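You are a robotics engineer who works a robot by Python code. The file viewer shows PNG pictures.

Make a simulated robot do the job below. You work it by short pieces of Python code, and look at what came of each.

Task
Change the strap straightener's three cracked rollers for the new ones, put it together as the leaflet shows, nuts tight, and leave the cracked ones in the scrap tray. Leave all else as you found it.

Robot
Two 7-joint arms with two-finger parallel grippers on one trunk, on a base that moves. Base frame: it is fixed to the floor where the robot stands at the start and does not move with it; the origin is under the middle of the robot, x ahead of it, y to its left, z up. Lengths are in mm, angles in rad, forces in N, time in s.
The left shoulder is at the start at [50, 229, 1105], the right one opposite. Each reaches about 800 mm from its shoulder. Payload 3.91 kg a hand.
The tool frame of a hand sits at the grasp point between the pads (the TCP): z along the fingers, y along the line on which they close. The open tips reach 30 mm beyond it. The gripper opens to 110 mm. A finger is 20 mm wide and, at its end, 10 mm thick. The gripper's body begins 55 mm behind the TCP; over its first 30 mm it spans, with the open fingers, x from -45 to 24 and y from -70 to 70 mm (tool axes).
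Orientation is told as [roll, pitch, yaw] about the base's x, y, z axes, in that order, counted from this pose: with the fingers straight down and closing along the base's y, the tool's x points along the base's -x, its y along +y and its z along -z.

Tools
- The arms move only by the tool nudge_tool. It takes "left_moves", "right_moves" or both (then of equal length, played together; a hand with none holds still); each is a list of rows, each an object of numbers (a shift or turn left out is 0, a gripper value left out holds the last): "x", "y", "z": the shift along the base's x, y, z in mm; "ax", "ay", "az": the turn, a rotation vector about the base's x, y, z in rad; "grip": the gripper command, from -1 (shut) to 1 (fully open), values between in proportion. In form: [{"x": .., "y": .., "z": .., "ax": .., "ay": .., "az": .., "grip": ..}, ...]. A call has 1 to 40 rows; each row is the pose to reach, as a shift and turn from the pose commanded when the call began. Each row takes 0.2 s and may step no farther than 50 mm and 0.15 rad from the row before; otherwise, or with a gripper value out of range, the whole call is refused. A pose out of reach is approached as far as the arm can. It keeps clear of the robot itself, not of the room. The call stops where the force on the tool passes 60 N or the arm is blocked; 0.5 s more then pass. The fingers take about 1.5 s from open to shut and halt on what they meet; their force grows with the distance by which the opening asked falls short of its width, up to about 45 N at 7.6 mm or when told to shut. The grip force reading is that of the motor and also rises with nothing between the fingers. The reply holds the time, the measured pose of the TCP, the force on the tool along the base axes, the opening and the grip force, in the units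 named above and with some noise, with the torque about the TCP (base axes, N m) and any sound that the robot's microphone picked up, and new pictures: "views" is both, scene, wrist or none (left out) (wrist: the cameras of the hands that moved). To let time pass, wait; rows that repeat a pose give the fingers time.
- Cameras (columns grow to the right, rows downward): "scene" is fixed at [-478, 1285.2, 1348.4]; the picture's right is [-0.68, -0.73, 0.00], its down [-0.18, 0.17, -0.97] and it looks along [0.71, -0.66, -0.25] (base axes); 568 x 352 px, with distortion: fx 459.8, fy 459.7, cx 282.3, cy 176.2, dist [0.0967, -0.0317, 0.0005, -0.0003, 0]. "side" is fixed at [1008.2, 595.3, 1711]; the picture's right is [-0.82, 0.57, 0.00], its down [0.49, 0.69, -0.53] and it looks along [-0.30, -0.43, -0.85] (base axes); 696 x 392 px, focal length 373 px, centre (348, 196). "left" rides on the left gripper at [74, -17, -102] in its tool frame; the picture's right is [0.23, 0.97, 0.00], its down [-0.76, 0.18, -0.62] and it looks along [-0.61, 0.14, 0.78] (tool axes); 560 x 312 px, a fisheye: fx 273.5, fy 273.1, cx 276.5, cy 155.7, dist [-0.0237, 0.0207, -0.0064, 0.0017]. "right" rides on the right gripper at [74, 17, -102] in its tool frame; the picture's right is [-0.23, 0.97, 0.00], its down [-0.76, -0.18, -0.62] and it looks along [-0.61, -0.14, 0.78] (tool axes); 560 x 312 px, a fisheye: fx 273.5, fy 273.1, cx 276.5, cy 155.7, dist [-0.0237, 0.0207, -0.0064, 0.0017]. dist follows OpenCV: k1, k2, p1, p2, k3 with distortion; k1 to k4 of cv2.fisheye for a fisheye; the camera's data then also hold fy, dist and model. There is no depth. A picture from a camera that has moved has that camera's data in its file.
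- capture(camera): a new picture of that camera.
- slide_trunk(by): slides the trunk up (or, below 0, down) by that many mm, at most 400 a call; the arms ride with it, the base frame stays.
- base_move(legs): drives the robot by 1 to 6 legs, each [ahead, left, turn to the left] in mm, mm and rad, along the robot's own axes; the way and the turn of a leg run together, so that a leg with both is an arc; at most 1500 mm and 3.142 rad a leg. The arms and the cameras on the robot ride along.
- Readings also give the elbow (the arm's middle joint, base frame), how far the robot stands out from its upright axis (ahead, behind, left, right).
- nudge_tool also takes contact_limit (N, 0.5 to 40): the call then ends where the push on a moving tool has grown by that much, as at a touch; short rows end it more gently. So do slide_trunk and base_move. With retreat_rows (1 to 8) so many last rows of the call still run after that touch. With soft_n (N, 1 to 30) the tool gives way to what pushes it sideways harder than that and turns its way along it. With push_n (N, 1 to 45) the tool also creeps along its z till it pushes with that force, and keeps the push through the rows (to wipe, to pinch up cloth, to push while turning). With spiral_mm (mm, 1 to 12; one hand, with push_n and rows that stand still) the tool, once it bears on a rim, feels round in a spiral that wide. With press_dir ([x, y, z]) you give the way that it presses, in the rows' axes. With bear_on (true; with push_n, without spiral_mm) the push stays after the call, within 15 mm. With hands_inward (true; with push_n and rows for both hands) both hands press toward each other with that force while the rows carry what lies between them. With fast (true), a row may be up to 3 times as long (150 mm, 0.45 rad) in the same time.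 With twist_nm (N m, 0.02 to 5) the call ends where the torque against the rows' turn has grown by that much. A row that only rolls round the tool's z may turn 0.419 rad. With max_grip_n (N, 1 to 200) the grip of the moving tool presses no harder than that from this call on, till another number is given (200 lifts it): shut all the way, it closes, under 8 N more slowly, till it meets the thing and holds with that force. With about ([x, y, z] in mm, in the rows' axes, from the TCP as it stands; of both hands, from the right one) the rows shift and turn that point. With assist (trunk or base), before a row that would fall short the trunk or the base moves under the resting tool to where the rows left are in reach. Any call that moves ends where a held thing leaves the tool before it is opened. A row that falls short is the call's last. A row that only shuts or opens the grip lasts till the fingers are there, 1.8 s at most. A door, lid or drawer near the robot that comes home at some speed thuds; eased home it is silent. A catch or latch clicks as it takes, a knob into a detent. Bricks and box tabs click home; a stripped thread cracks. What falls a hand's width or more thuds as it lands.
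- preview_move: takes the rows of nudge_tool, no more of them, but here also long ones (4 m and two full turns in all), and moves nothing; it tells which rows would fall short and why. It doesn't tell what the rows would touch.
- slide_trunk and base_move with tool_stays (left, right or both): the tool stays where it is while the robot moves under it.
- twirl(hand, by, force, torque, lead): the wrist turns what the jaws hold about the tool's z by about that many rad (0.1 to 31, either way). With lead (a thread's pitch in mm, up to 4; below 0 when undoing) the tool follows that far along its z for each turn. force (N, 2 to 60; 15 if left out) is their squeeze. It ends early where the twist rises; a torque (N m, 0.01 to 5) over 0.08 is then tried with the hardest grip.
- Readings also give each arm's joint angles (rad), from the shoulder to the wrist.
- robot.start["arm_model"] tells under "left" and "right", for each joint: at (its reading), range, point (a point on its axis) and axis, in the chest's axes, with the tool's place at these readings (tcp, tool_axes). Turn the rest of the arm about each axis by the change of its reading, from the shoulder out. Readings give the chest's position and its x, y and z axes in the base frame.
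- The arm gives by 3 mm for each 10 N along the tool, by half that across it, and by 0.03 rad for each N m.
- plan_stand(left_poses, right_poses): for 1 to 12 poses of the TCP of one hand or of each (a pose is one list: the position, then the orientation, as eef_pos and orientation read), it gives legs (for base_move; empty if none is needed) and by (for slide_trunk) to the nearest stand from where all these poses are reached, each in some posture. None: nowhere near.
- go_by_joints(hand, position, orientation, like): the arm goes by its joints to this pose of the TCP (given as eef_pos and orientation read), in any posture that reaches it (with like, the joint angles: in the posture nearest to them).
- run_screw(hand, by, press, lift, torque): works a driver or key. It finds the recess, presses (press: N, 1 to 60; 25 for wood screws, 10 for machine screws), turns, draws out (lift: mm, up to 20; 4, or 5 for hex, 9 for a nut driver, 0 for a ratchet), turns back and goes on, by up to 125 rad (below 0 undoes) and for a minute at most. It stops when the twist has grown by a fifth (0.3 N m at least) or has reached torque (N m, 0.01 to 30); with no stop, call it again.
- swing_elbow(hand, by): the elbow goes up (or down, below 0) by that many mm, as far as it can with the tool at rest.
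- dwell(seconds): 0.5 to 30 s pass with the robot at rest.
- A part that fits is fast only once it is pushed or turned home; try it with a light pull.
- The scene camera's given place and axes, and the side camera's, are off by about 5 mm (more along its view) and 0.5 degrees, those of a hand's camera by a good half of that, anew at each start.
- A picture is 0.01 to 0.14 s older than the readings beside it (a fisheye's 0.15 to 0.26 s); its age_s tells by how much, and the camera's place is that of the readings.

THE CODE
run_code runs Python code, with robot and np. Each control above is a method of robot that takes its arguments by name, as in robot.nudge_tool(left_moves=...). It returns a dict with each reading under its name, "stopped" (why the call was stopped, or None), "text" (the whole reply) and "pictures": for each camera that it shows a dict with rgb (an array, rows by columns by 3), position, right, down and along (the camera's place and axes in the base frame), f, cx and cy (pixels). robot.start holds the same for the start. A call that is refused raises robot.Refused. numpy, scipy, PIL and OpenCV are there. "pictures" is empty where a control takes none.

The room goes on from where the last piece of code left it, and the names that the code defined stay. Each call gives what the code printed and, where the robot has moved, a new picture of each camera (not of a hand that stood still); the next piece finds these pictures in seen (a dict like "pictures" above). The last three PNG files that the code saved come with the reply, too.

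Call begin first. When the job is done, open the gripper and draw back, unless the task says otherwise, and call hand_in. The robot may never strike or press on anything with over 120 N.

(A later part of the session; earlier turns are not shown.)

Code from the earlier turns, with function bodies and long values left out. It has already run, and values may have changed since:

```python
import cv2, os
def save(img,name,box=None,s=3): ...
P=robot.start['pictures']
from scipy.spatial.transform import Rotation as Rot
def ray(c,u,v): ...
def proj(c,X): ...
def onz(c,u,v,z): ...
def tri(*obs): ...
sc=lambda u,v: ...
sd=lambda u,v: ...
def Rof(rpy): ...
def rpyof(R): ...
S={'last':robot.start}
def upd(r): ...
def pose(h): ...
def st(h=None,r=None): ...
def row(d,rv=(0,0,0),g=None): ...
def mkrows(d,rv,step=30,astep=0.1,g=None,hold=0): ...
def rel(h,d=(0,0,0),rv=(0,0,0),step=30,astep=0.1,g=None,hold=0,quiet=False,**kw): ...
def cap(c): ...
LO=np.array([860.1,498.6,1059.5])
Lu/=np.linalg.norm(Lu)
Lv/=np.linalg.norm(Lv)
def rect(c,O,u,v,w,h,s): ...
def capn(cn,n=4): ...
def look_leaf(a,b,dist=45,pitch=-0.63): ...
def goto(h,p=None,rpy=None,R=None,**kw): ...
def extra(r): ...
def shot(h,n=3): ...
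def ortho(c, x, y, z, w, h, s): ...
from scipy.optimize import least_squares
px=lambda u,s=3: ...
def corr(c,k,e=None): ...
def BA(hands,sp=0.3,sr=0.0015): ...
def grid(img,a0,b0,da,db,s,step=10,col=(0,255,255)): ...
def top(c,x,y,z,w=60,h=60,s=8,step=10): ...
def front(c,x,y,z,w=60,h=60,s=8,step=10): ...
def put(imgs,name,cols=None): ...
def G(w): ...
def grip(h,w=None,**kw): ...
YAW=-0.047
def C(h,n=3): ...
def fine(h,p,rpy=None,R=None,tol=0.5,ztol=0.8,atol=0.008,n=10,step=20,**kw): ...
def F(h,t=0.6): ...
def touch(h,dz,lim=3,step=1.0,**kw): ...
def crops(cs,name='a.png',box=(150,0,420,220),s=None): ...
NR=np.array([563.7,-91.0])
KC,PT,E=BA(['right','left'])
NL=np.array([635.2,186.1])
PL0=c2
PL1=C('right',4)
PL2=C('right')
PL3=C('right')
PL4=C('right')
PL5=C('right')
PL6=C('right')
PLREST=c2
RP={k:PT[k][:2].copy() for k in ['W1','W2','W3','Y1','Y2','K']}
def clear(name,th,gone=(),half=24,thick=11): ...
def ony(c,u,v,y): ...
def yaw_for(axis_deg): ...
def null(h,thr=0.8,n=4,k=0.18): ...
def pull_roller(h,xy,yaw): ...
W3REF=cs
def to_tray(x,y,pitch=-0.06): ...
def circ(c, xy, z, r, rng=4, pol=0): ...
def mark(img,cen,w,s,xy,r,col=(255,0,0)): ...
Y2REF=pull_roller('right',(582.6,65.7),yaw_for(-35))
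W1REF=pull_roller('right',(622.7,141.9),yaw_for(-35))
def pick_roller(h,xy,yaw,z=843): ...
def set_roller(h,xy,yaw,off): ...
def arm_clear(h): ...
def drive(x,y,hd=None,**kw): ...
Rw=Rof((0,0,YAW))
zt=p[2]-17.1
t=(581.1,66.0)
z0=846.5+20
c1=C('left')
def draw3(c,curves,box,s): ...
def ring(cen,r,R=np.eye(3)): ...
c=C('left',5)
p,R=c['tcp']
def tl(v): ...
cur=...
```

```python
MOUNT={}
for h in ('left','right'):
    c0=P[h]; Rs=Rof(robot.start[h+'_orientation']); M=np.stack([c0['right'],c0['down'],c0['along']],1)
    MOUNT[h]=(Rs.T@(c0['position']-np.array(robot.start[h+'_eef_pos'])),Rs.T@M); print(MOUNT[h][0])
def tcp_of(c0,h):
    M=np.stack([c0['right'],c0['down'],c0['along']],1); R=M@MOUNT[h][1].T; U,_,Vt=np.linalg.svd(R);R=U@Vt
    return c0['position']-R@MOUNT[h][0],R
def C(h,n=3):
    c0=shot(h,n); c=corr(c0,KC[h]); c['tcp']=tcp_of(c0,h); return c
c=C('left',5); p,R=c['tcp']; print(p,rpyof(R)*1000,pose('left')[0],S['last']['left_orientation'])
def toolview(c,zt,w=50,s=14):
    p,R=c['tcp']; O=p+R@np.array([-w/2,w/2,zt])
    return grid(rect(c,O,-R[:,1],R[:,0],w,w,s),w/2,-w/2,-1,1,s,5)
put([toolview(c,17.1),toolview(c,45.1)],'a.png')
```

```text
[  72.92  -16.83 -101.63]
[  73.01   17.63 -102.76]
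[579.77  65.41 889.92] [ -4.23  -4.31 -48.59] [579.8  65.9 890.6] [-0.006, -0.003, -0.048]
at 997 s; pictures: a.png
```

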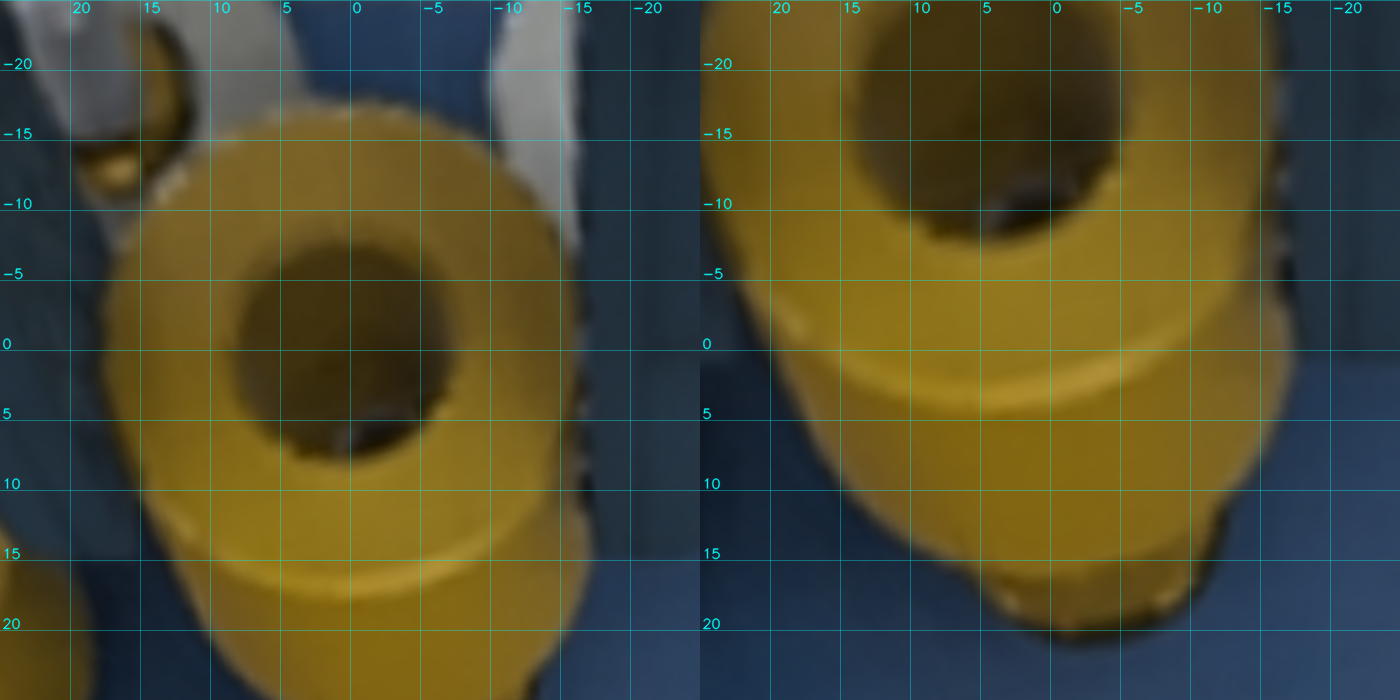

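```python
r=upd(robot.nudge_tool(left_moves=[row((0,0,0))]*5,push_n=5,spiral_mm=2.5)); st('left'); print(extra(r))
F('left')
crops([C('left')],box=(190,20,360,200))
for c in W3REF+Y2REF+W1REF+[PL1,PL2,PL3,PL4,PL5,PL6]:
    p,R=c['tcp']; print(R.T@(c['position']-p))
```

```text
left p [582.2  64.3 862.8] o [0.005, 0.008, -0.067] F [-3.3 -1.1  4.2] M [-0.04, 0.0, 0.05] w 33.8 g 43.8 stop None
left joints allow a turn about the tool's z of: [1.222, -4.887] | the left tool went since the first touch: [2.0, -1.5, -0.1] | stops so far: 1
left mean F [-2.63 -0.86  4.2 ] M [-0.05, 0.03, -0.04] p [582.1, 64.3, 862.8]
[  75.48   22.46 -100.09]
[  74.2    22.19 -100.04]
[  74.27   22.34 -101.57]
[  74.44   23.31 -102.86]
[  74.69   21.65 -102.02]
[  75.38   21.76 -101.22]
[  76.28   22.23 -101.28]
[  75.82   21.57 -101.17]
[  74.7    22.18 -100.17]
[ 75.97  21.91 -99.66]
[  75.45   21.16 -101.56]
[  76.21   21.73 -100.47]
[  74.8    21.65 -100.42]
[  74.83   22.35 -101.54]
[  72.86   22.19 -102.24]
[  72.15   22.86 -101.54]
[  74.35   21.82 -100.43]
[  73.67   22.16 -100.74]
at 1021 s; pictures: scene, left, side, a.png
```

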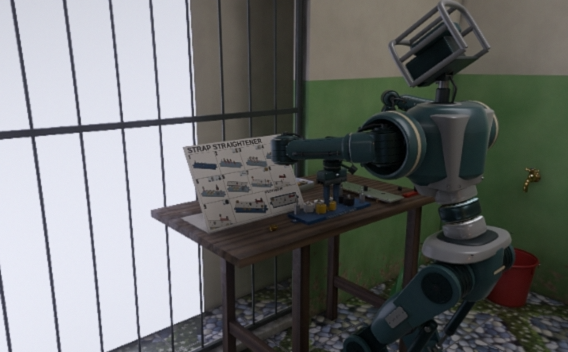

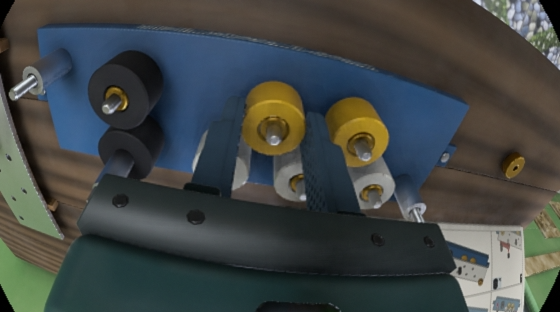

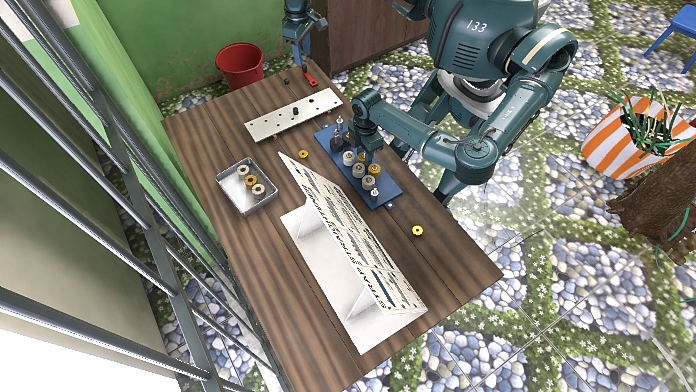

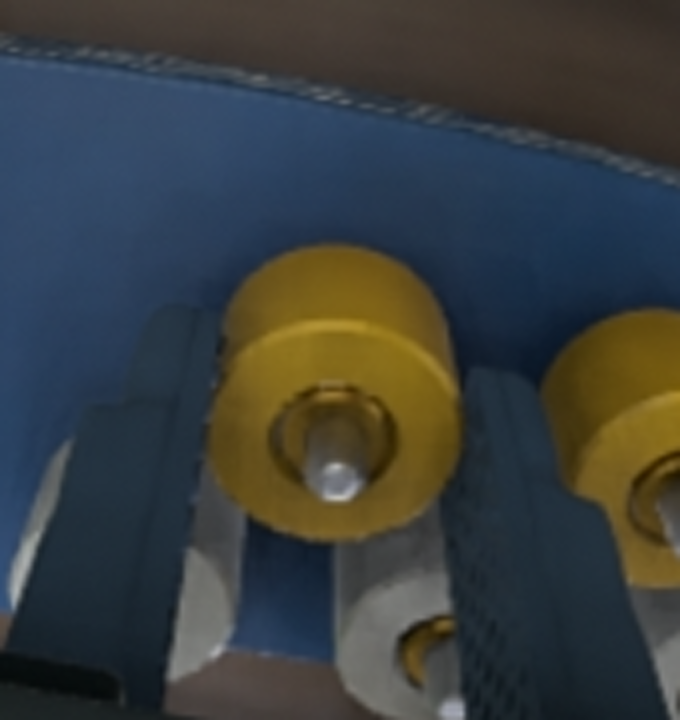

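```python
rel('left',(-0.5,0,0.8),hold=1)
grip('left',40.5)
r=rel('left',(0,0,30),step=2,contact_limit=4)
rel('left',(0,0,50),step=15,g=G(60))
goto('left',(590,60,945),(0,-0.15,YAW),g=1,hold=6)
c1=C('left',4); save(c1['rgb'][0:200][::-1,::-1],'a.png',s=3)
goto('left',(560,70,935),(0,-0.7,YAW),hold=2)
c2=C('left',4); save(c2['rgb'][0:200][::-1,::-1],'b.png',s=3)
```

```text
left p [582.1  64.3 862.8] o [0.008, 0.003, -0.058] F [-2.6 -1.1  3.8] M [-0.05, 0.05, 0.0] w 33.8 g 43.3 stop None
left p [582.   64.3 862.9] o [0.008, 0.003, -0.058] F [-0.8  1.2  0.9] M [-0.02, 0.01, -0.02] w 41.3 g 0.0 stop None
left p [584.   65.  892.3] o [0.005, 0.002, -0.059] F [-0.4  1.3  0.5] M [-0.01, 0.0, 0.0] w 41.3 g 0.0 stop None
left p [583.   65.6 941.6] o [0.005, 0.002, -0.059] F [ 0.2 -0.2 -0.4] M [0.01, -0.01, 0.01] w 59.8 g 0.1 stop None
left p [590.   59.9 945.5] o [0.001, -0.145, -0.044] F [-1.1 -0.1  0.5] M [-0.01, 0.0, 0.03] w 110.0 g 0.1 stop None
left p [560.1  71.  935. ] o [-0.005, -0.707, -0.041] F [0.6 0.2 0.5] M [0.0, -0.01, 0.0] w 110.0 g 0.0 stop None
at 1031 s; pictures: scene, left, side, a.png, b.png
```

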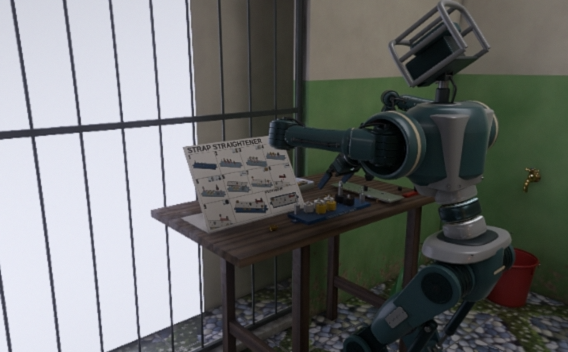

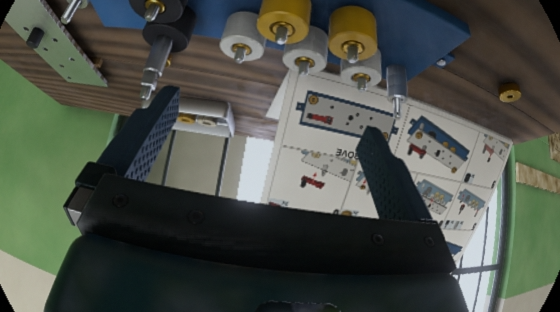

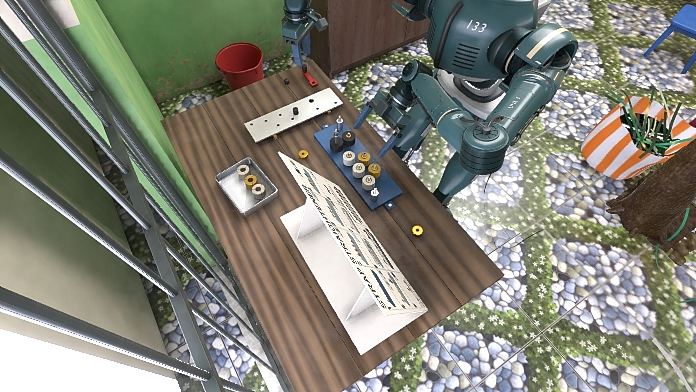

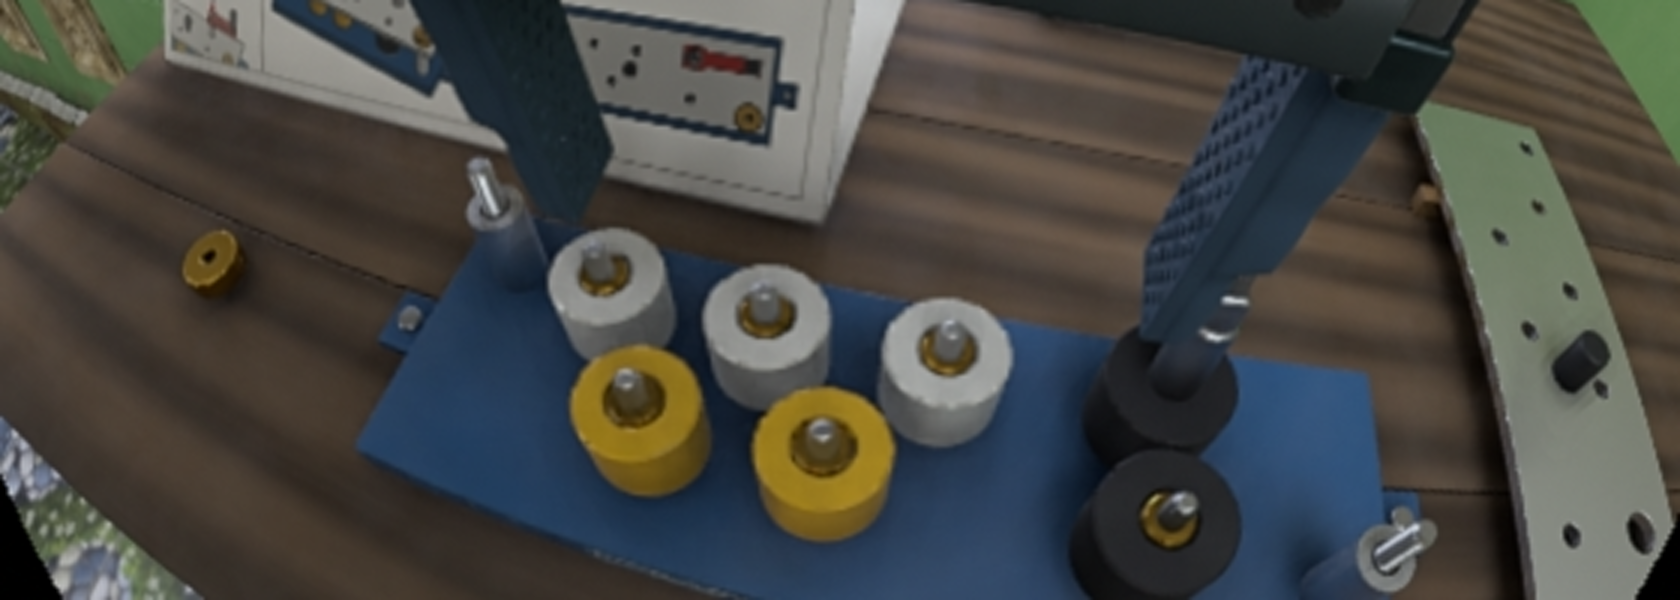

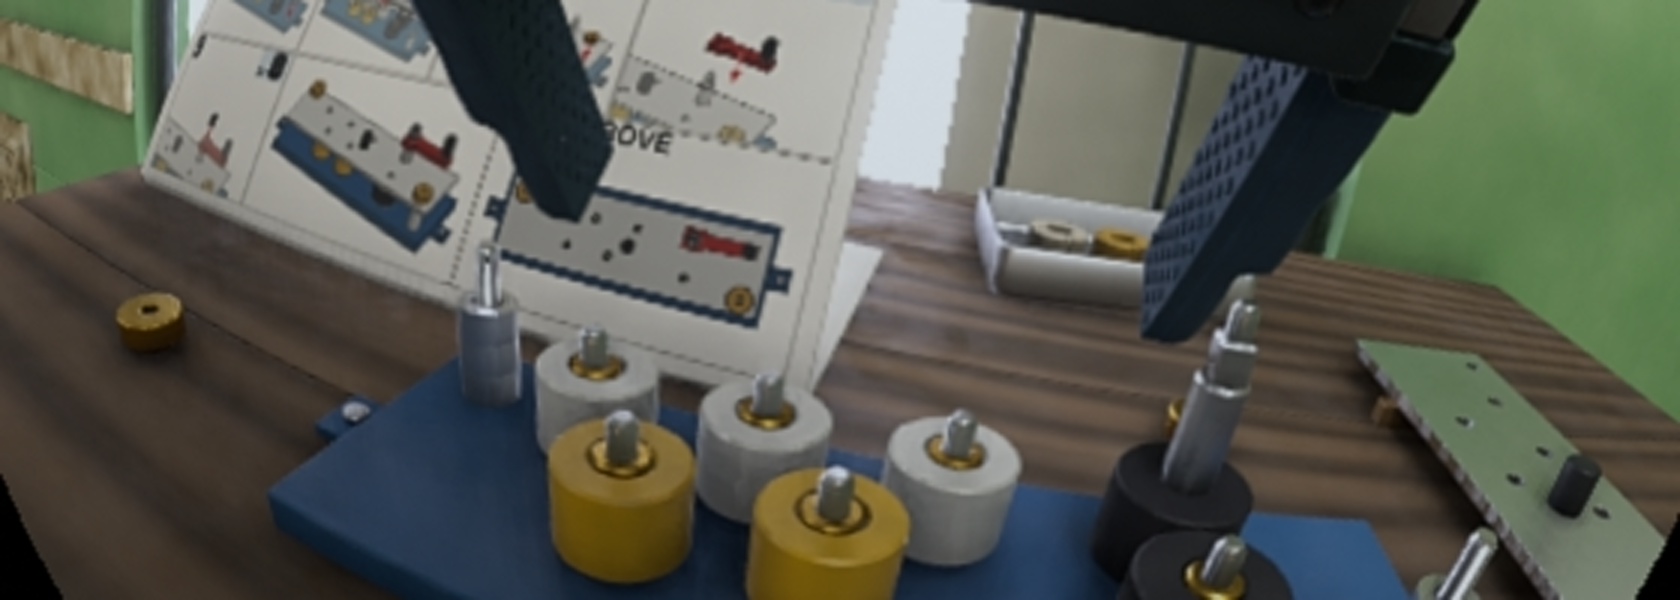

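```python
goto('left',(560,120,990),(0,-0.3,0))
goto('left',(590,350,1000),(0,0,0.3))
goto('right',(647,-226,930),(0,0,-1.618),g=G(36))
fine('right',(647.1,-226.1,880),(0,0,-1.618),n=2)
fine('right',(647.1,-226.1,852.8),(0,0,-1.618),n=3,contact_limit=5)
c1=C('right',4)
def blend(a,b,box=(0,0,560,220),s=3):
    A=a['rgb'][box[1]:box[3],box[0]:box[2]].mean(2);B=b['rgb'][box[1]:box[3],box[0]:box[2]].mean(2)
    return cv2.resize(np.stack([A,B,B],2).astype(np.uint8),None,fx=s,fy=s,interpolation=cv2.INTER_CUBIC)
put([blend(PLREST,c1)],'a.png')
```

```text
left p [559.2 119.4 990.4] o [0.005, -0.296, -0.01] F [-0.4 -0.5 -0.1] M [-0.04, 0.0, 0.01] w 110.0 g 0.0 stop None
left p [589.4 350.8 999.7] o [-0.001, -0.001, 0.311] F [ 0.  -0.1  0.5] M [-0.01, 0.02, 0.01] w 110.0 g 0.1 stop None
right p [ 647.1 -224.8  929.5] o [-0.002, 0.005, -1.614] F [ 0.7  0.  -0.2] M [-0.02, -0.02, 0.0] w 35.8 g 0.1 stop None
right p [ 646.2 -226.1  880.4] o [0.004, -0.001, -1.622] F [0.1 0.2 0.4] M [-0.01, 0.01, 0.0] w 35.8 g 0.0 stop None
right p [ 648.  -226.6  853.9] o [-0.002, -0.003, -1.616] F [ 0.4  0.2 -0.7] M [-0.01, -0.01, 0.01] w 35.8 g 0.0 stop None
OFF 1.5 right joints allow a turn about the tool's z of: [3.665, -2.269] | stops so far: 1
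at 1040 s; pictures: scene, right, left, side, a.png
```

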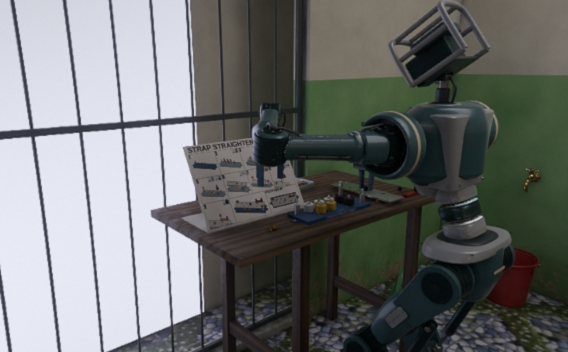

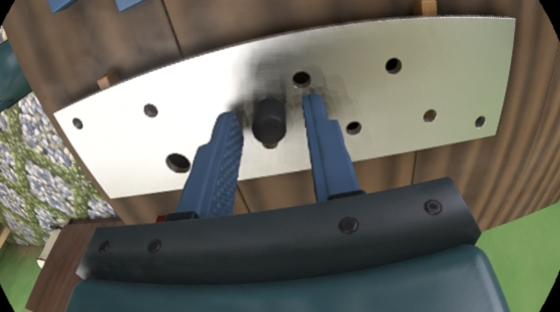

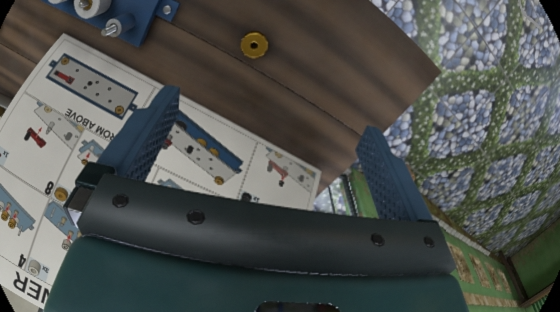

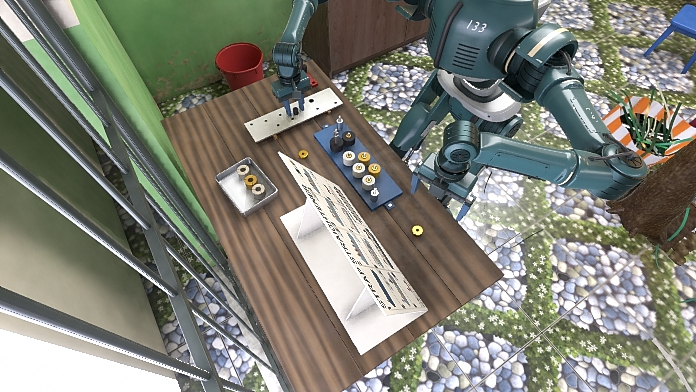

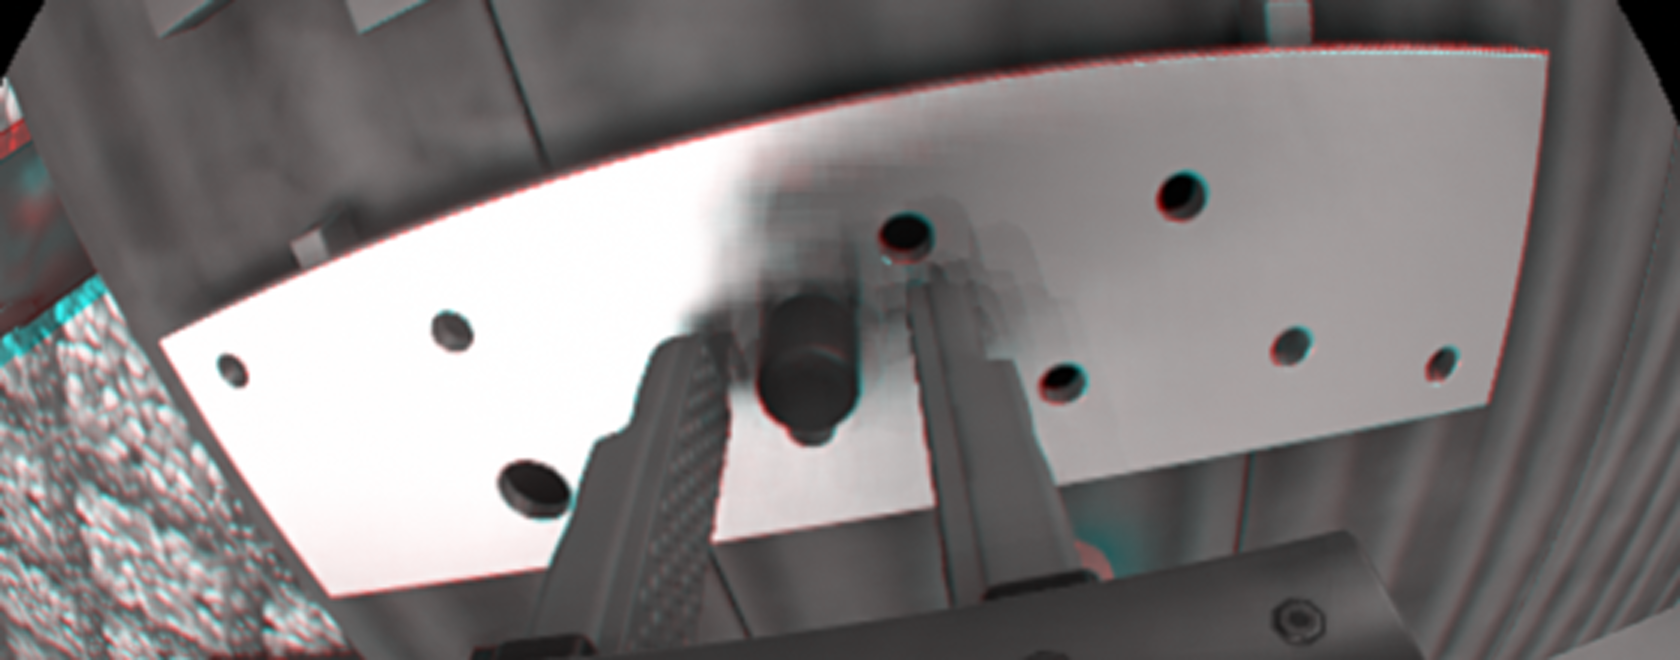

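```python
rel('right',(-0.4,0,-0.5),hold=1,quiet=True)
grip('right',None,max_grip_n=200)
rel('right',(0,0,20),step=4); F('right')
goto('right',(646,-226,980),step=12)
goto('right',(630,-160,980),(0,0,-0.042),step=10,astep=0.06)
goto('right',(598,43.3,980),(0,0,-0.042),step=15)
fine('right',(598,43.5,947),(0.001,0.001,-0.042),n=2,step=6,contact_limit=4)
c1=C('right',4)
put([blend(PL5,c1,(0,0,560,260))],'a.png')
```

```text
right p [ 647.9 -226.7  853.7] o [-0.004, -0.003, -1.616] F [-0.4 -0.1  0.1] M [-0.01, -0.01, -0.02] w 16.8 g 45.3 stop None
right p [ 646.9 -226.8  873.1] o [-0.004, -0.003, -1.616] F [-0.6  0.1 -4.3] M [0.05, 0.06, -0.01] w 16.8 g 45.2 stop None
right mean F [-0.26  0.   -4.24] M [0.03, 0.02, -0.03] p [647.0, -226.9, 872.7]
right p [ 647.2 -225.2  980.9] o [-0.004, -0.003, -1.616] F [-0.4 -0.4 -4. ] M [-0.05, 0.01, 0.0] w 16.8 g 45.1 stop None
right p [ 629.2 -159.8  979.3] o [-0.002, 0.007, -0.044] F [ 0.1  0.  -5.2] M [0.0, -0.01, -0.01] w 16.8 g 44.8 stop None
right p [599.1  42.5 979.1] o [0.011, -0.004, -0.041] F [ 0.  -0.9 -4.6] M [-0.01, 0.01, 0.03] w 16.8 g 45.0 stop None
right p [597.9  43.8 947.6] o [0.004, 0.002, -0.039] F [ 0.8 -0.5 -4.4] M [-0.01, 0.02, -0.03] w 16.8 g 44.7 stop None
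at 1058 s; pictures: scene, right, side, a.png
```

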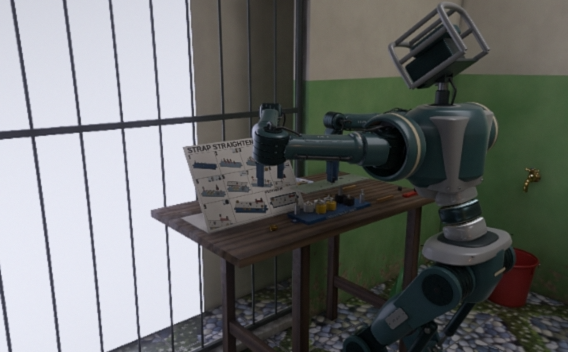

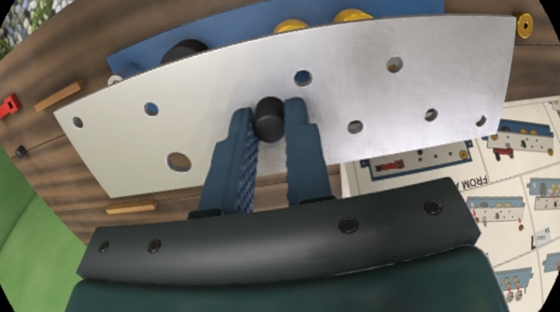

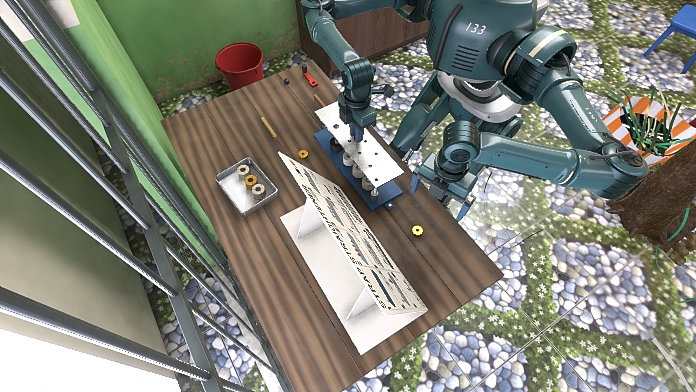

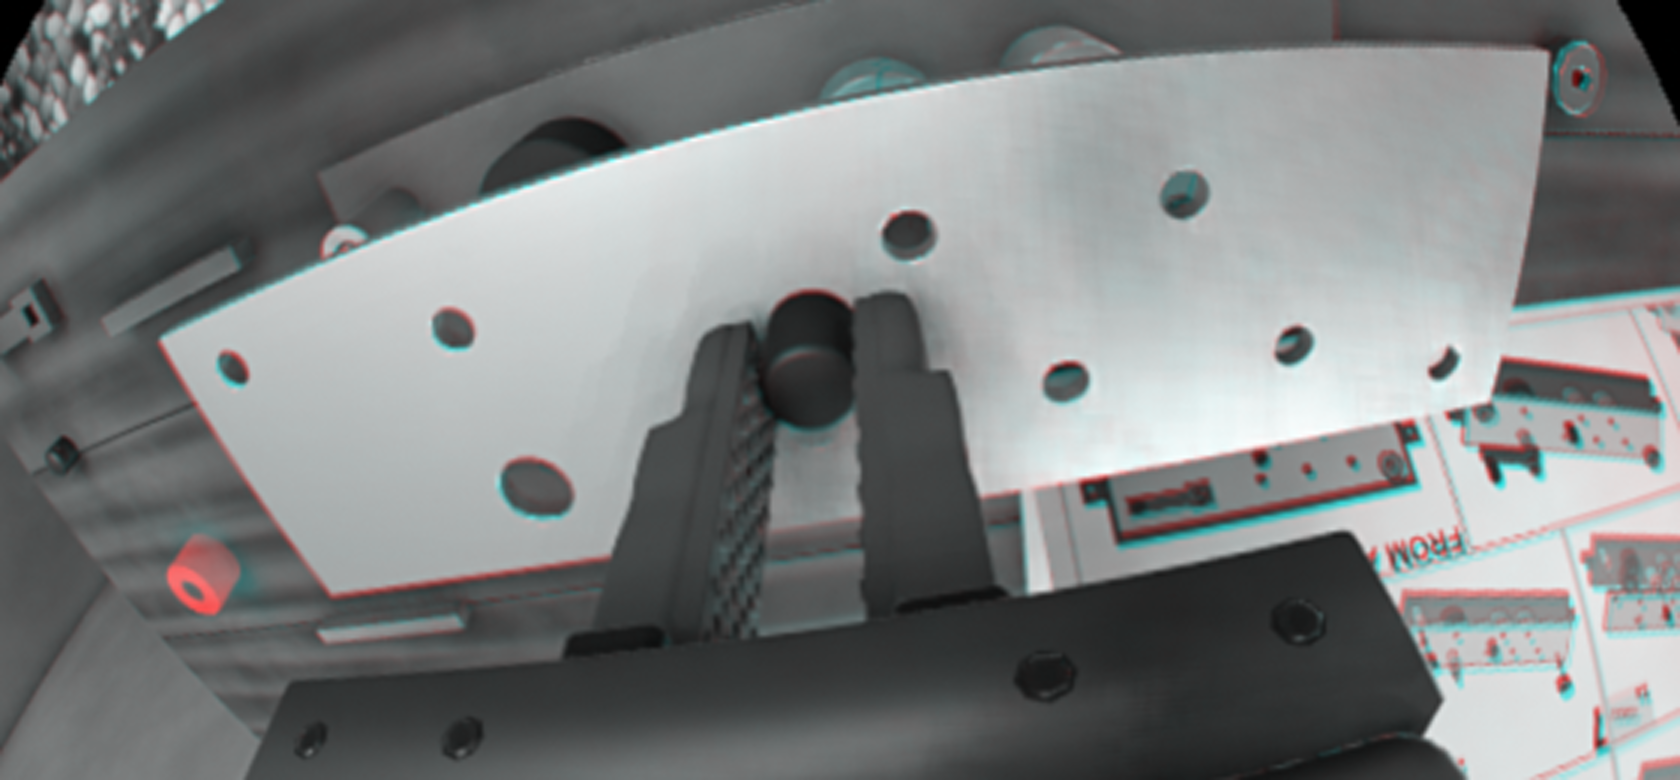

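```python
def gray(c): return cv2.cvtColor(np.ascontiguousarray(c['rgb']),cv2.COLOR_RGB2GRAY)
def warp_to(cfrom,cto,z):
    # picture of cfrom as cto would see it, for things on plane z
    pass
def plate_err(ref,cur,zp):
    g0=cv2.resize(gray(ref),None,fx=2,fy=2,interpolation=cv2.INTER_CUBIC);g1=cv2.resize(gray(cur),None,fx=2,fy=2,interpolation=cv2.INTER_CUBIC)
    def track(u,win):
        a=((np.array(u,np.float32)+.5)*2-.5).reshape(-1,1,2)
        b,s_,e=cv2.calcOpticalFlowPyrLK(g0,g1,a,None,winSize=(win,win),maxLevel=2)
        return (b[:,0]+.5)/2-.5,s_[:,0]>0
    # still things: base corner and edges, strips, leaflet
    W=[np.array(w,float) for w in [(537,-120,814),(545,-178,810),(543,-272,810),(517,-324,812),(590,-385,812),(752,-180,810),(748,-280,810)]]
    W+=[LO+a*Lu+b*Lv for a in range(150,410,25) for b in range(190,290,20)]
    W=np.array(W);u=proj(ref,W)
    pl=np.array([[548.4,-109.6,zp],[562.4,208.6,zp],[652,204,zp],[637.3,-115,zp]])
    poly=np.vstack([proj(ref,np.linspace(pl[i],pl[(i+1)%4],15)) for i in range(4)]).astype(np.float32)
    ok=np.array([cv2.pointPolygonTest(poly,(float(a),float(b)),True)<-10 and 8<a<550 and 8<b<(175 if 335<a<490 else 205) and not 190<a<335 for a,b in u])
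    W=W[ok];u=u[ok];v,s_=track(u,31);W=W[s_];v=v[s_]
    def f(e): return np.r_[(proj(corr(ref,np.zeros(6),e),W)-v).ravel()/.25,e[3:5]/.01]
    e=least_squares(f,np.zeros(6),loss='soft_l1',x_scale=[1,1,1,.005,.005,.005]); cc=corr(ref,np.zeros(6),e.x)
    up=np.array([(54,113),(516,17),(497,134),(110,199),(150,110),(395,65),(432,115)],float)
    Xp=np.array([onz(ref,*q,zp) for q in up]);vp,s_=track(up,25)
    cen=np.array([597,43.6,zp])
    def mv(x,X): return cen+(X-cen)@Rot.from_rotvec(x[3:]).as_matrix().T+x[:3]
    def f2(x): return np.r_[(proj(cc,mv(x,Xp))-vp).ravel()/.3,x[3:5]/.005]
    s2=least_squares(f2,np.zeros(6),loss='soft_l1',x_scale=[1,1,1,.005,.005,.005])
    print('n',len(W),'cam',e.x[:3],e.x[3:]*1e3,'rms',np.sqrt(np.mean(e.fun**2)).round(1),'| plate',s2.x[:3],s2.x[3:]*1e3,'rms',np.sqrt(np.mean(s2.fun**2)).round(1))
    for n,q in (('L',NL),('R',NR),('shaft',(618.7,-28))): print('  ',n,mv(s2.x,np.r_[q,zp][None])[0]-np.r_[q,zp],end='')
    print(); return s2.x
x=plate_err(PL5,c1,854+57.5)
r=touch('right',24,3,step=1.5); F('right')
c2=C('right',4); x=plate_err(PL4,c2,854+34)
put([blend(PL4,c2,(0,0,560,260))],'a.png')
```

```text
n 28 cam [-1.63 -0.06  2.07] [ 1.36 -6.48 -1.04] rms 1.1 | plate [-0.86  0.06  1.44] [ 2.48 -6.3  -2.25] rms 0.9
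   L [-0.54 -0.03  2.03]   R [-1.16  0.13  0.89]   shaft [-1.02  0.01  1.4 ]
right p [597.1  43.7 922.6] o [0.004, 0.002, -0.039] F [ 0.5  1.2 -4.5] M [-0.01, -0.02, -0.02] w 16.8 g 44.7 stop None
right mean F [-0.16  0.25 -4.59] M [-0.02, -0.01, 0.01] p [597.3, 43.6, 923.1]
n 27 cam [-0.15  0.26  0.94] [ 2.85  1.48 -1.  ] rms 1.9 | plate [-0.33  0.54 -0.16] [ 5.56  4.17 -2.61] rms 0.6
   L [0.05 0.44 0.47]   R [-0.68  0.63 -0.77]   shaft [-0.51  0.49 -0.65]
at 1062 s; pictures: scene, right, side, a.png
```

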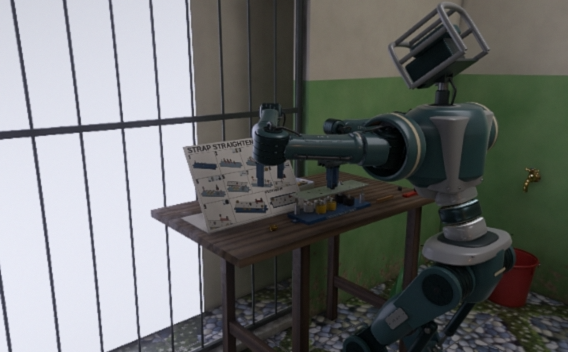

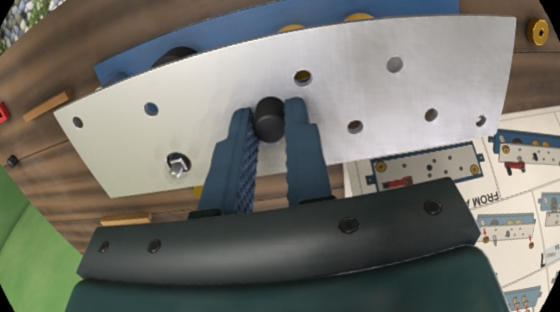

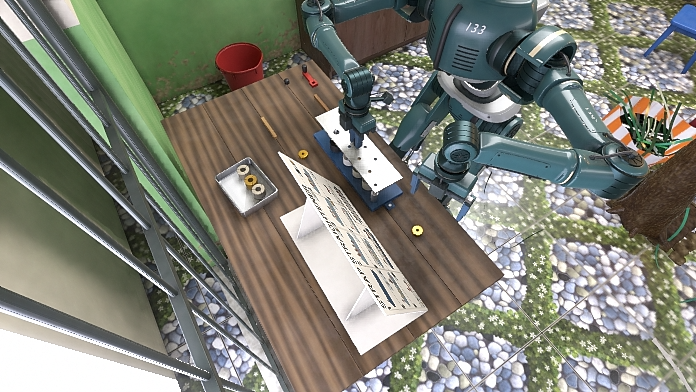

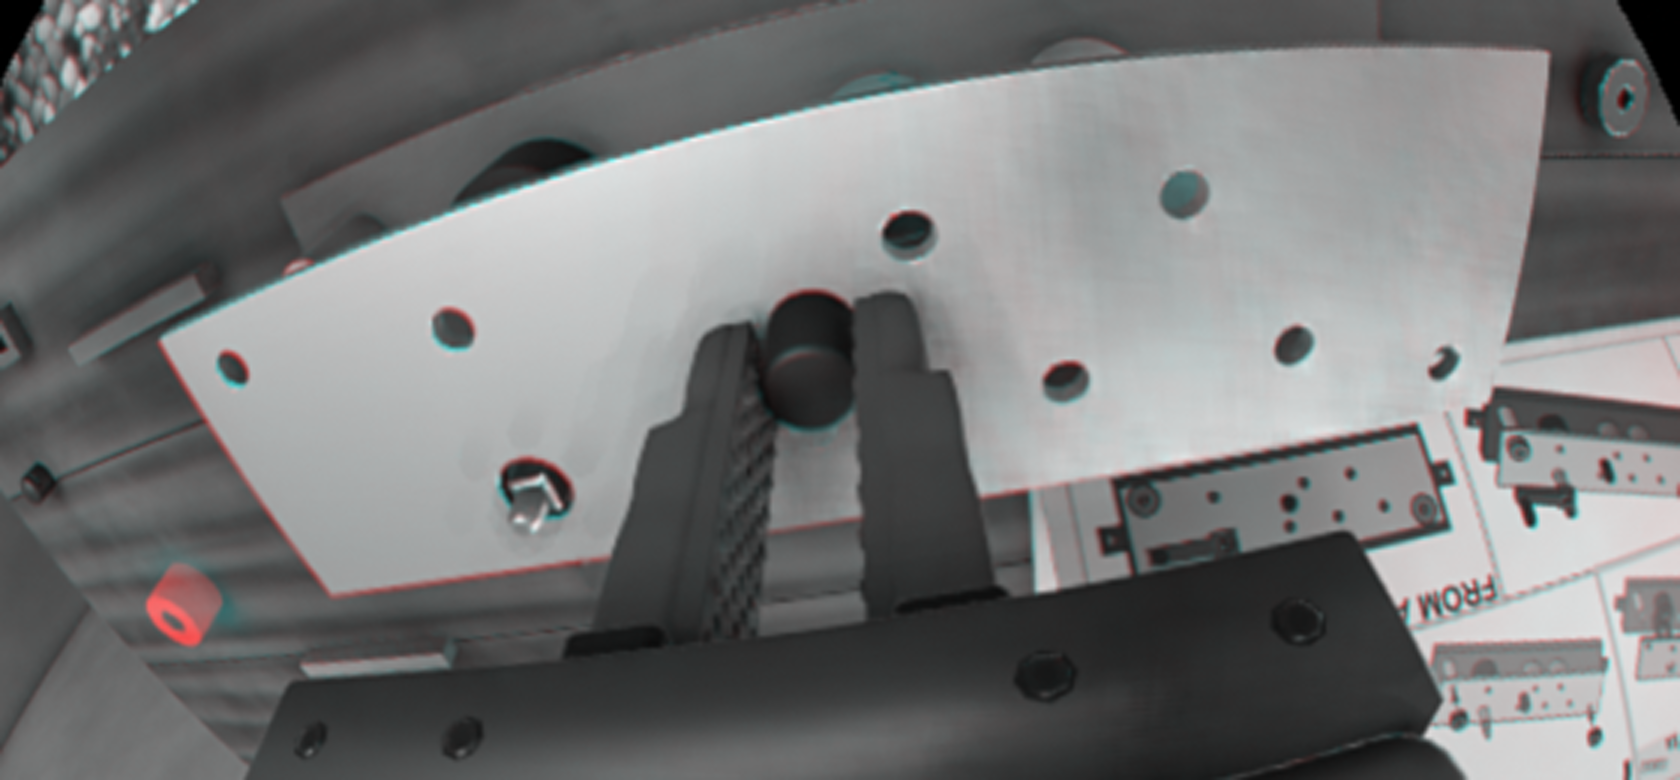

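```python
rel('right',(0.3,-0.5,0),rv=(-0.003,0,0.002),hold=1,quiet=True)
r=touch('right',12,3); F('right')
c3=C('right',4); x=plate_err(PL3,c3,854+21)
if not r['stopped']:
    r=touch('right',14,3); F('right')
c4=C('right',4)
put([cv2.resize(c['rgb'][0:220],None,fx=2.8,fy=2.8,interpolation=cv2.INTER_CUBIC) for c in (c3,c4)],'a.png',1)
```

```text
right p [598.1  43.4 910.4] o [-0.002, -0.005, -0.041] F [ 0.2 -0.4 -4.1] M [-0.03, 0.02, 0.04] w 16.8 g 45.1 stop None
right mean F [ 0.25  0.09 -4.41] M [0.03, 0.01, 0.02] p [598.2, 43.4, 909.9]
n 22 cam [ 0.8  -0.3   1.73] [-2.68 -2.86 -0.22] rms 13.9 | plate [ 0.99 -0.59  1.11] [-0.46  0.44 -1.52] rms 1.5
   L [ 1.2  -0.65  1.03]   R [ 0.78 -0.54  1.19]   shaft [ 0.88 -0.63  1.13]
right p [596.9  43.7 897.6] o [-0.002, -0.003, -0.041] F [ 0.2  0.1 -4.6] M [-0.06, 0.02, 0.0] w 16.8 g 45.2 stop None
right mean F [-0.42  0.44 -4.4 ] M [-0.01, 0.0, -0.01] p [596.9, 43.7, 897.6]
at 1069 s; pictures: scene, right, side, a.png
```

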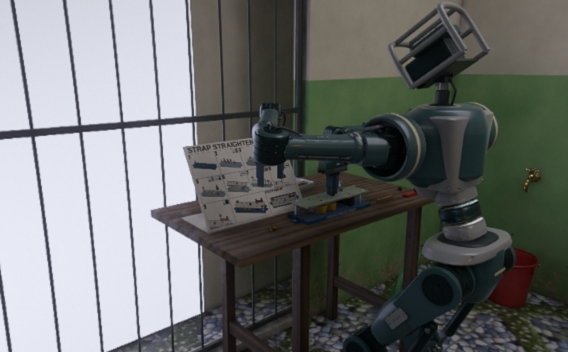

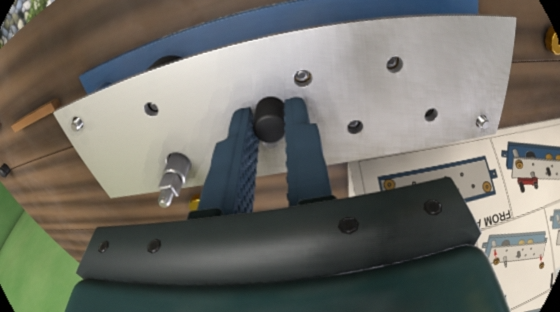

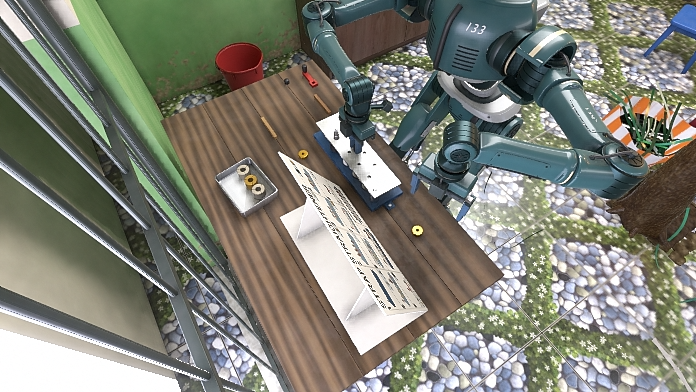

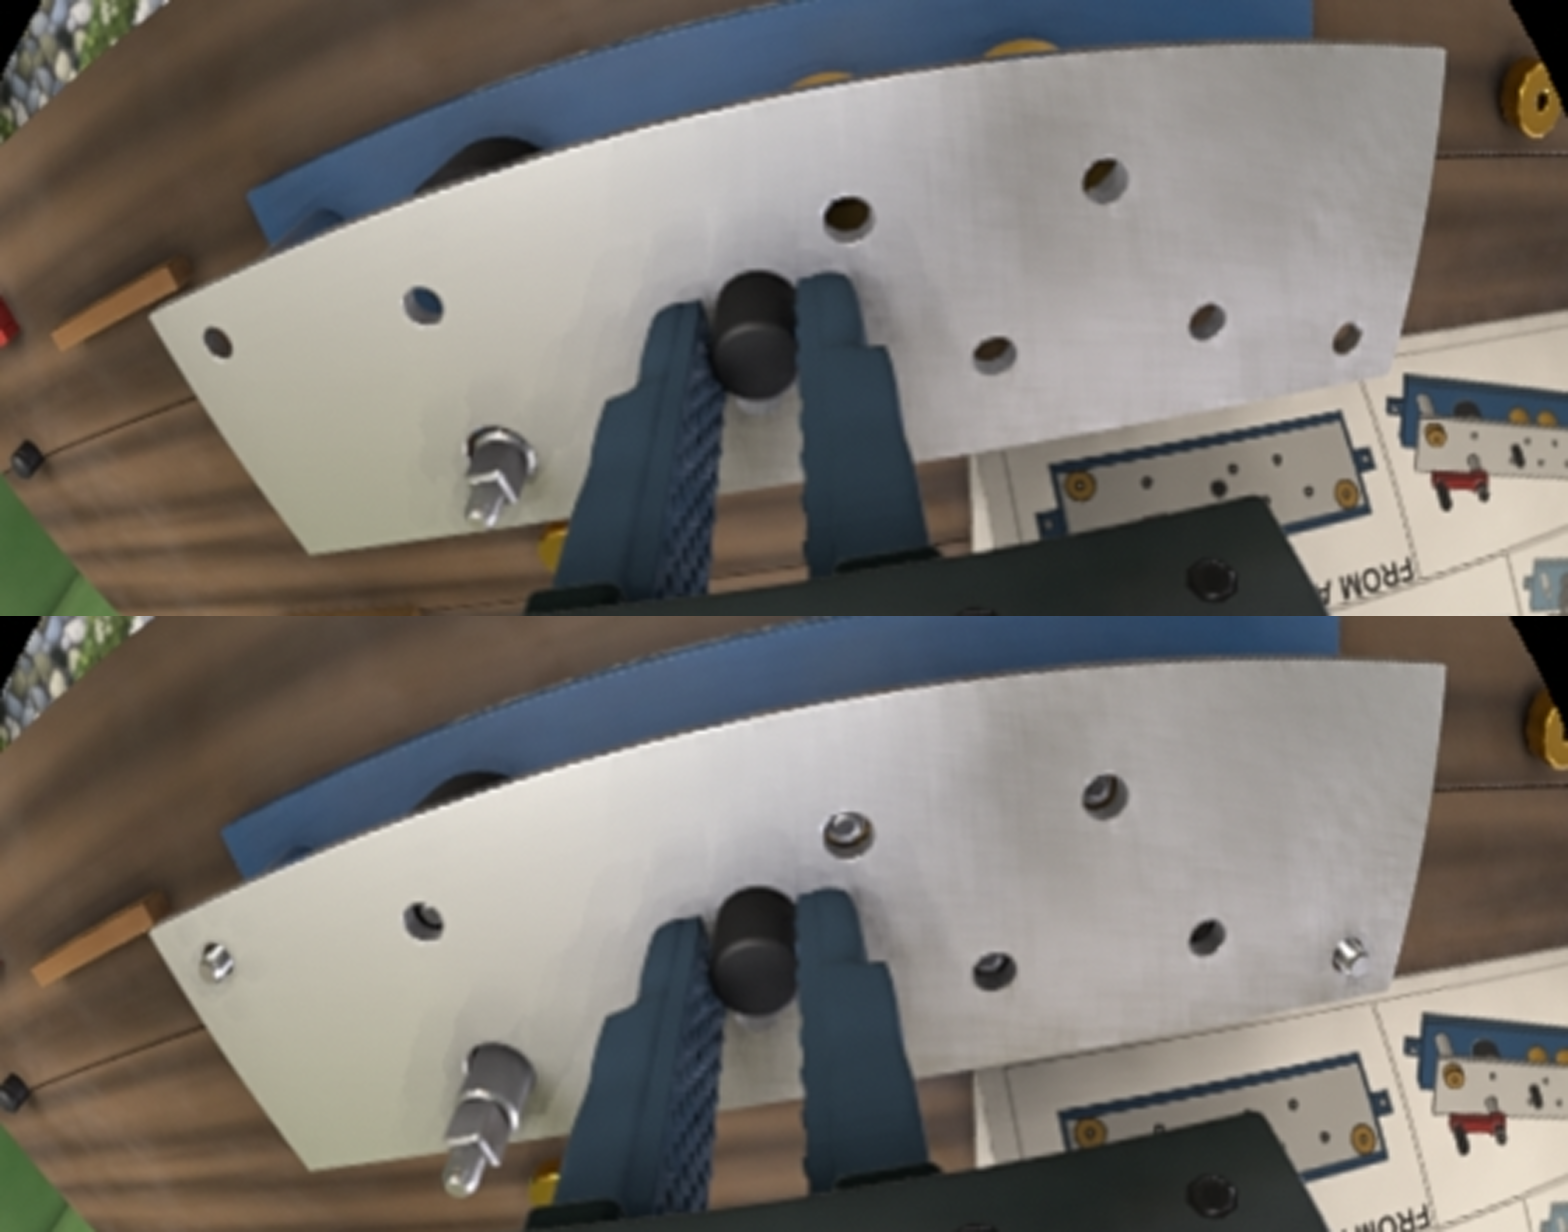

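```python
r=touch('right',13,7); F('right')
c1=C('right',4)
if pose('right')[0][2]<892:
    grip('right',36)
c2=C('right',4)
put([cv2.resize(c['rgb'][0:220],None,fx=2.8,fy=2.8,interpolation=cv2.INTER_CUBIC) for c in (c2,PL0)],'a.png',1)
x=plate_err(PL0,c2,854)
```

```text
right p [597.3  41.8 889.5] o [0.0, -0.003, -0.041] F [-0.4  0.2 -3. ] M [-0.03, 0.02, -0.01] w 16.8 g 44.8 stop stopped in row 13 (right hand): the force on the tool changed by as much as was asked; the commanded pose now lies on the row's line, as far along as the tool got
right mean F [-0.14 -0.39 -2.61] M [0.03, 0.01, 0.02] p [597.3, 41.8, 889.5]
right p [597.3  41.9 889.5] o [0.0, -0.003, -0.041] F [1.2 0.8 0. ] M [0.03, -0.03, -0.02] w 36.3 g 0.0 stop None
n 19 cam [1.64 0.02 2.97] [-1.28  4.92  7.02] rms 1.8 | plate [0.27 0.55 0.65] [-0.26  7.1  -4.13] rms 0.8
   L [0.85 0.39 0.34]   R [-0.29  0.69  0.92]   shaft [-0.03  0.46  0.51]
at 1074 s; pictures: scene, right, side, a.png
```

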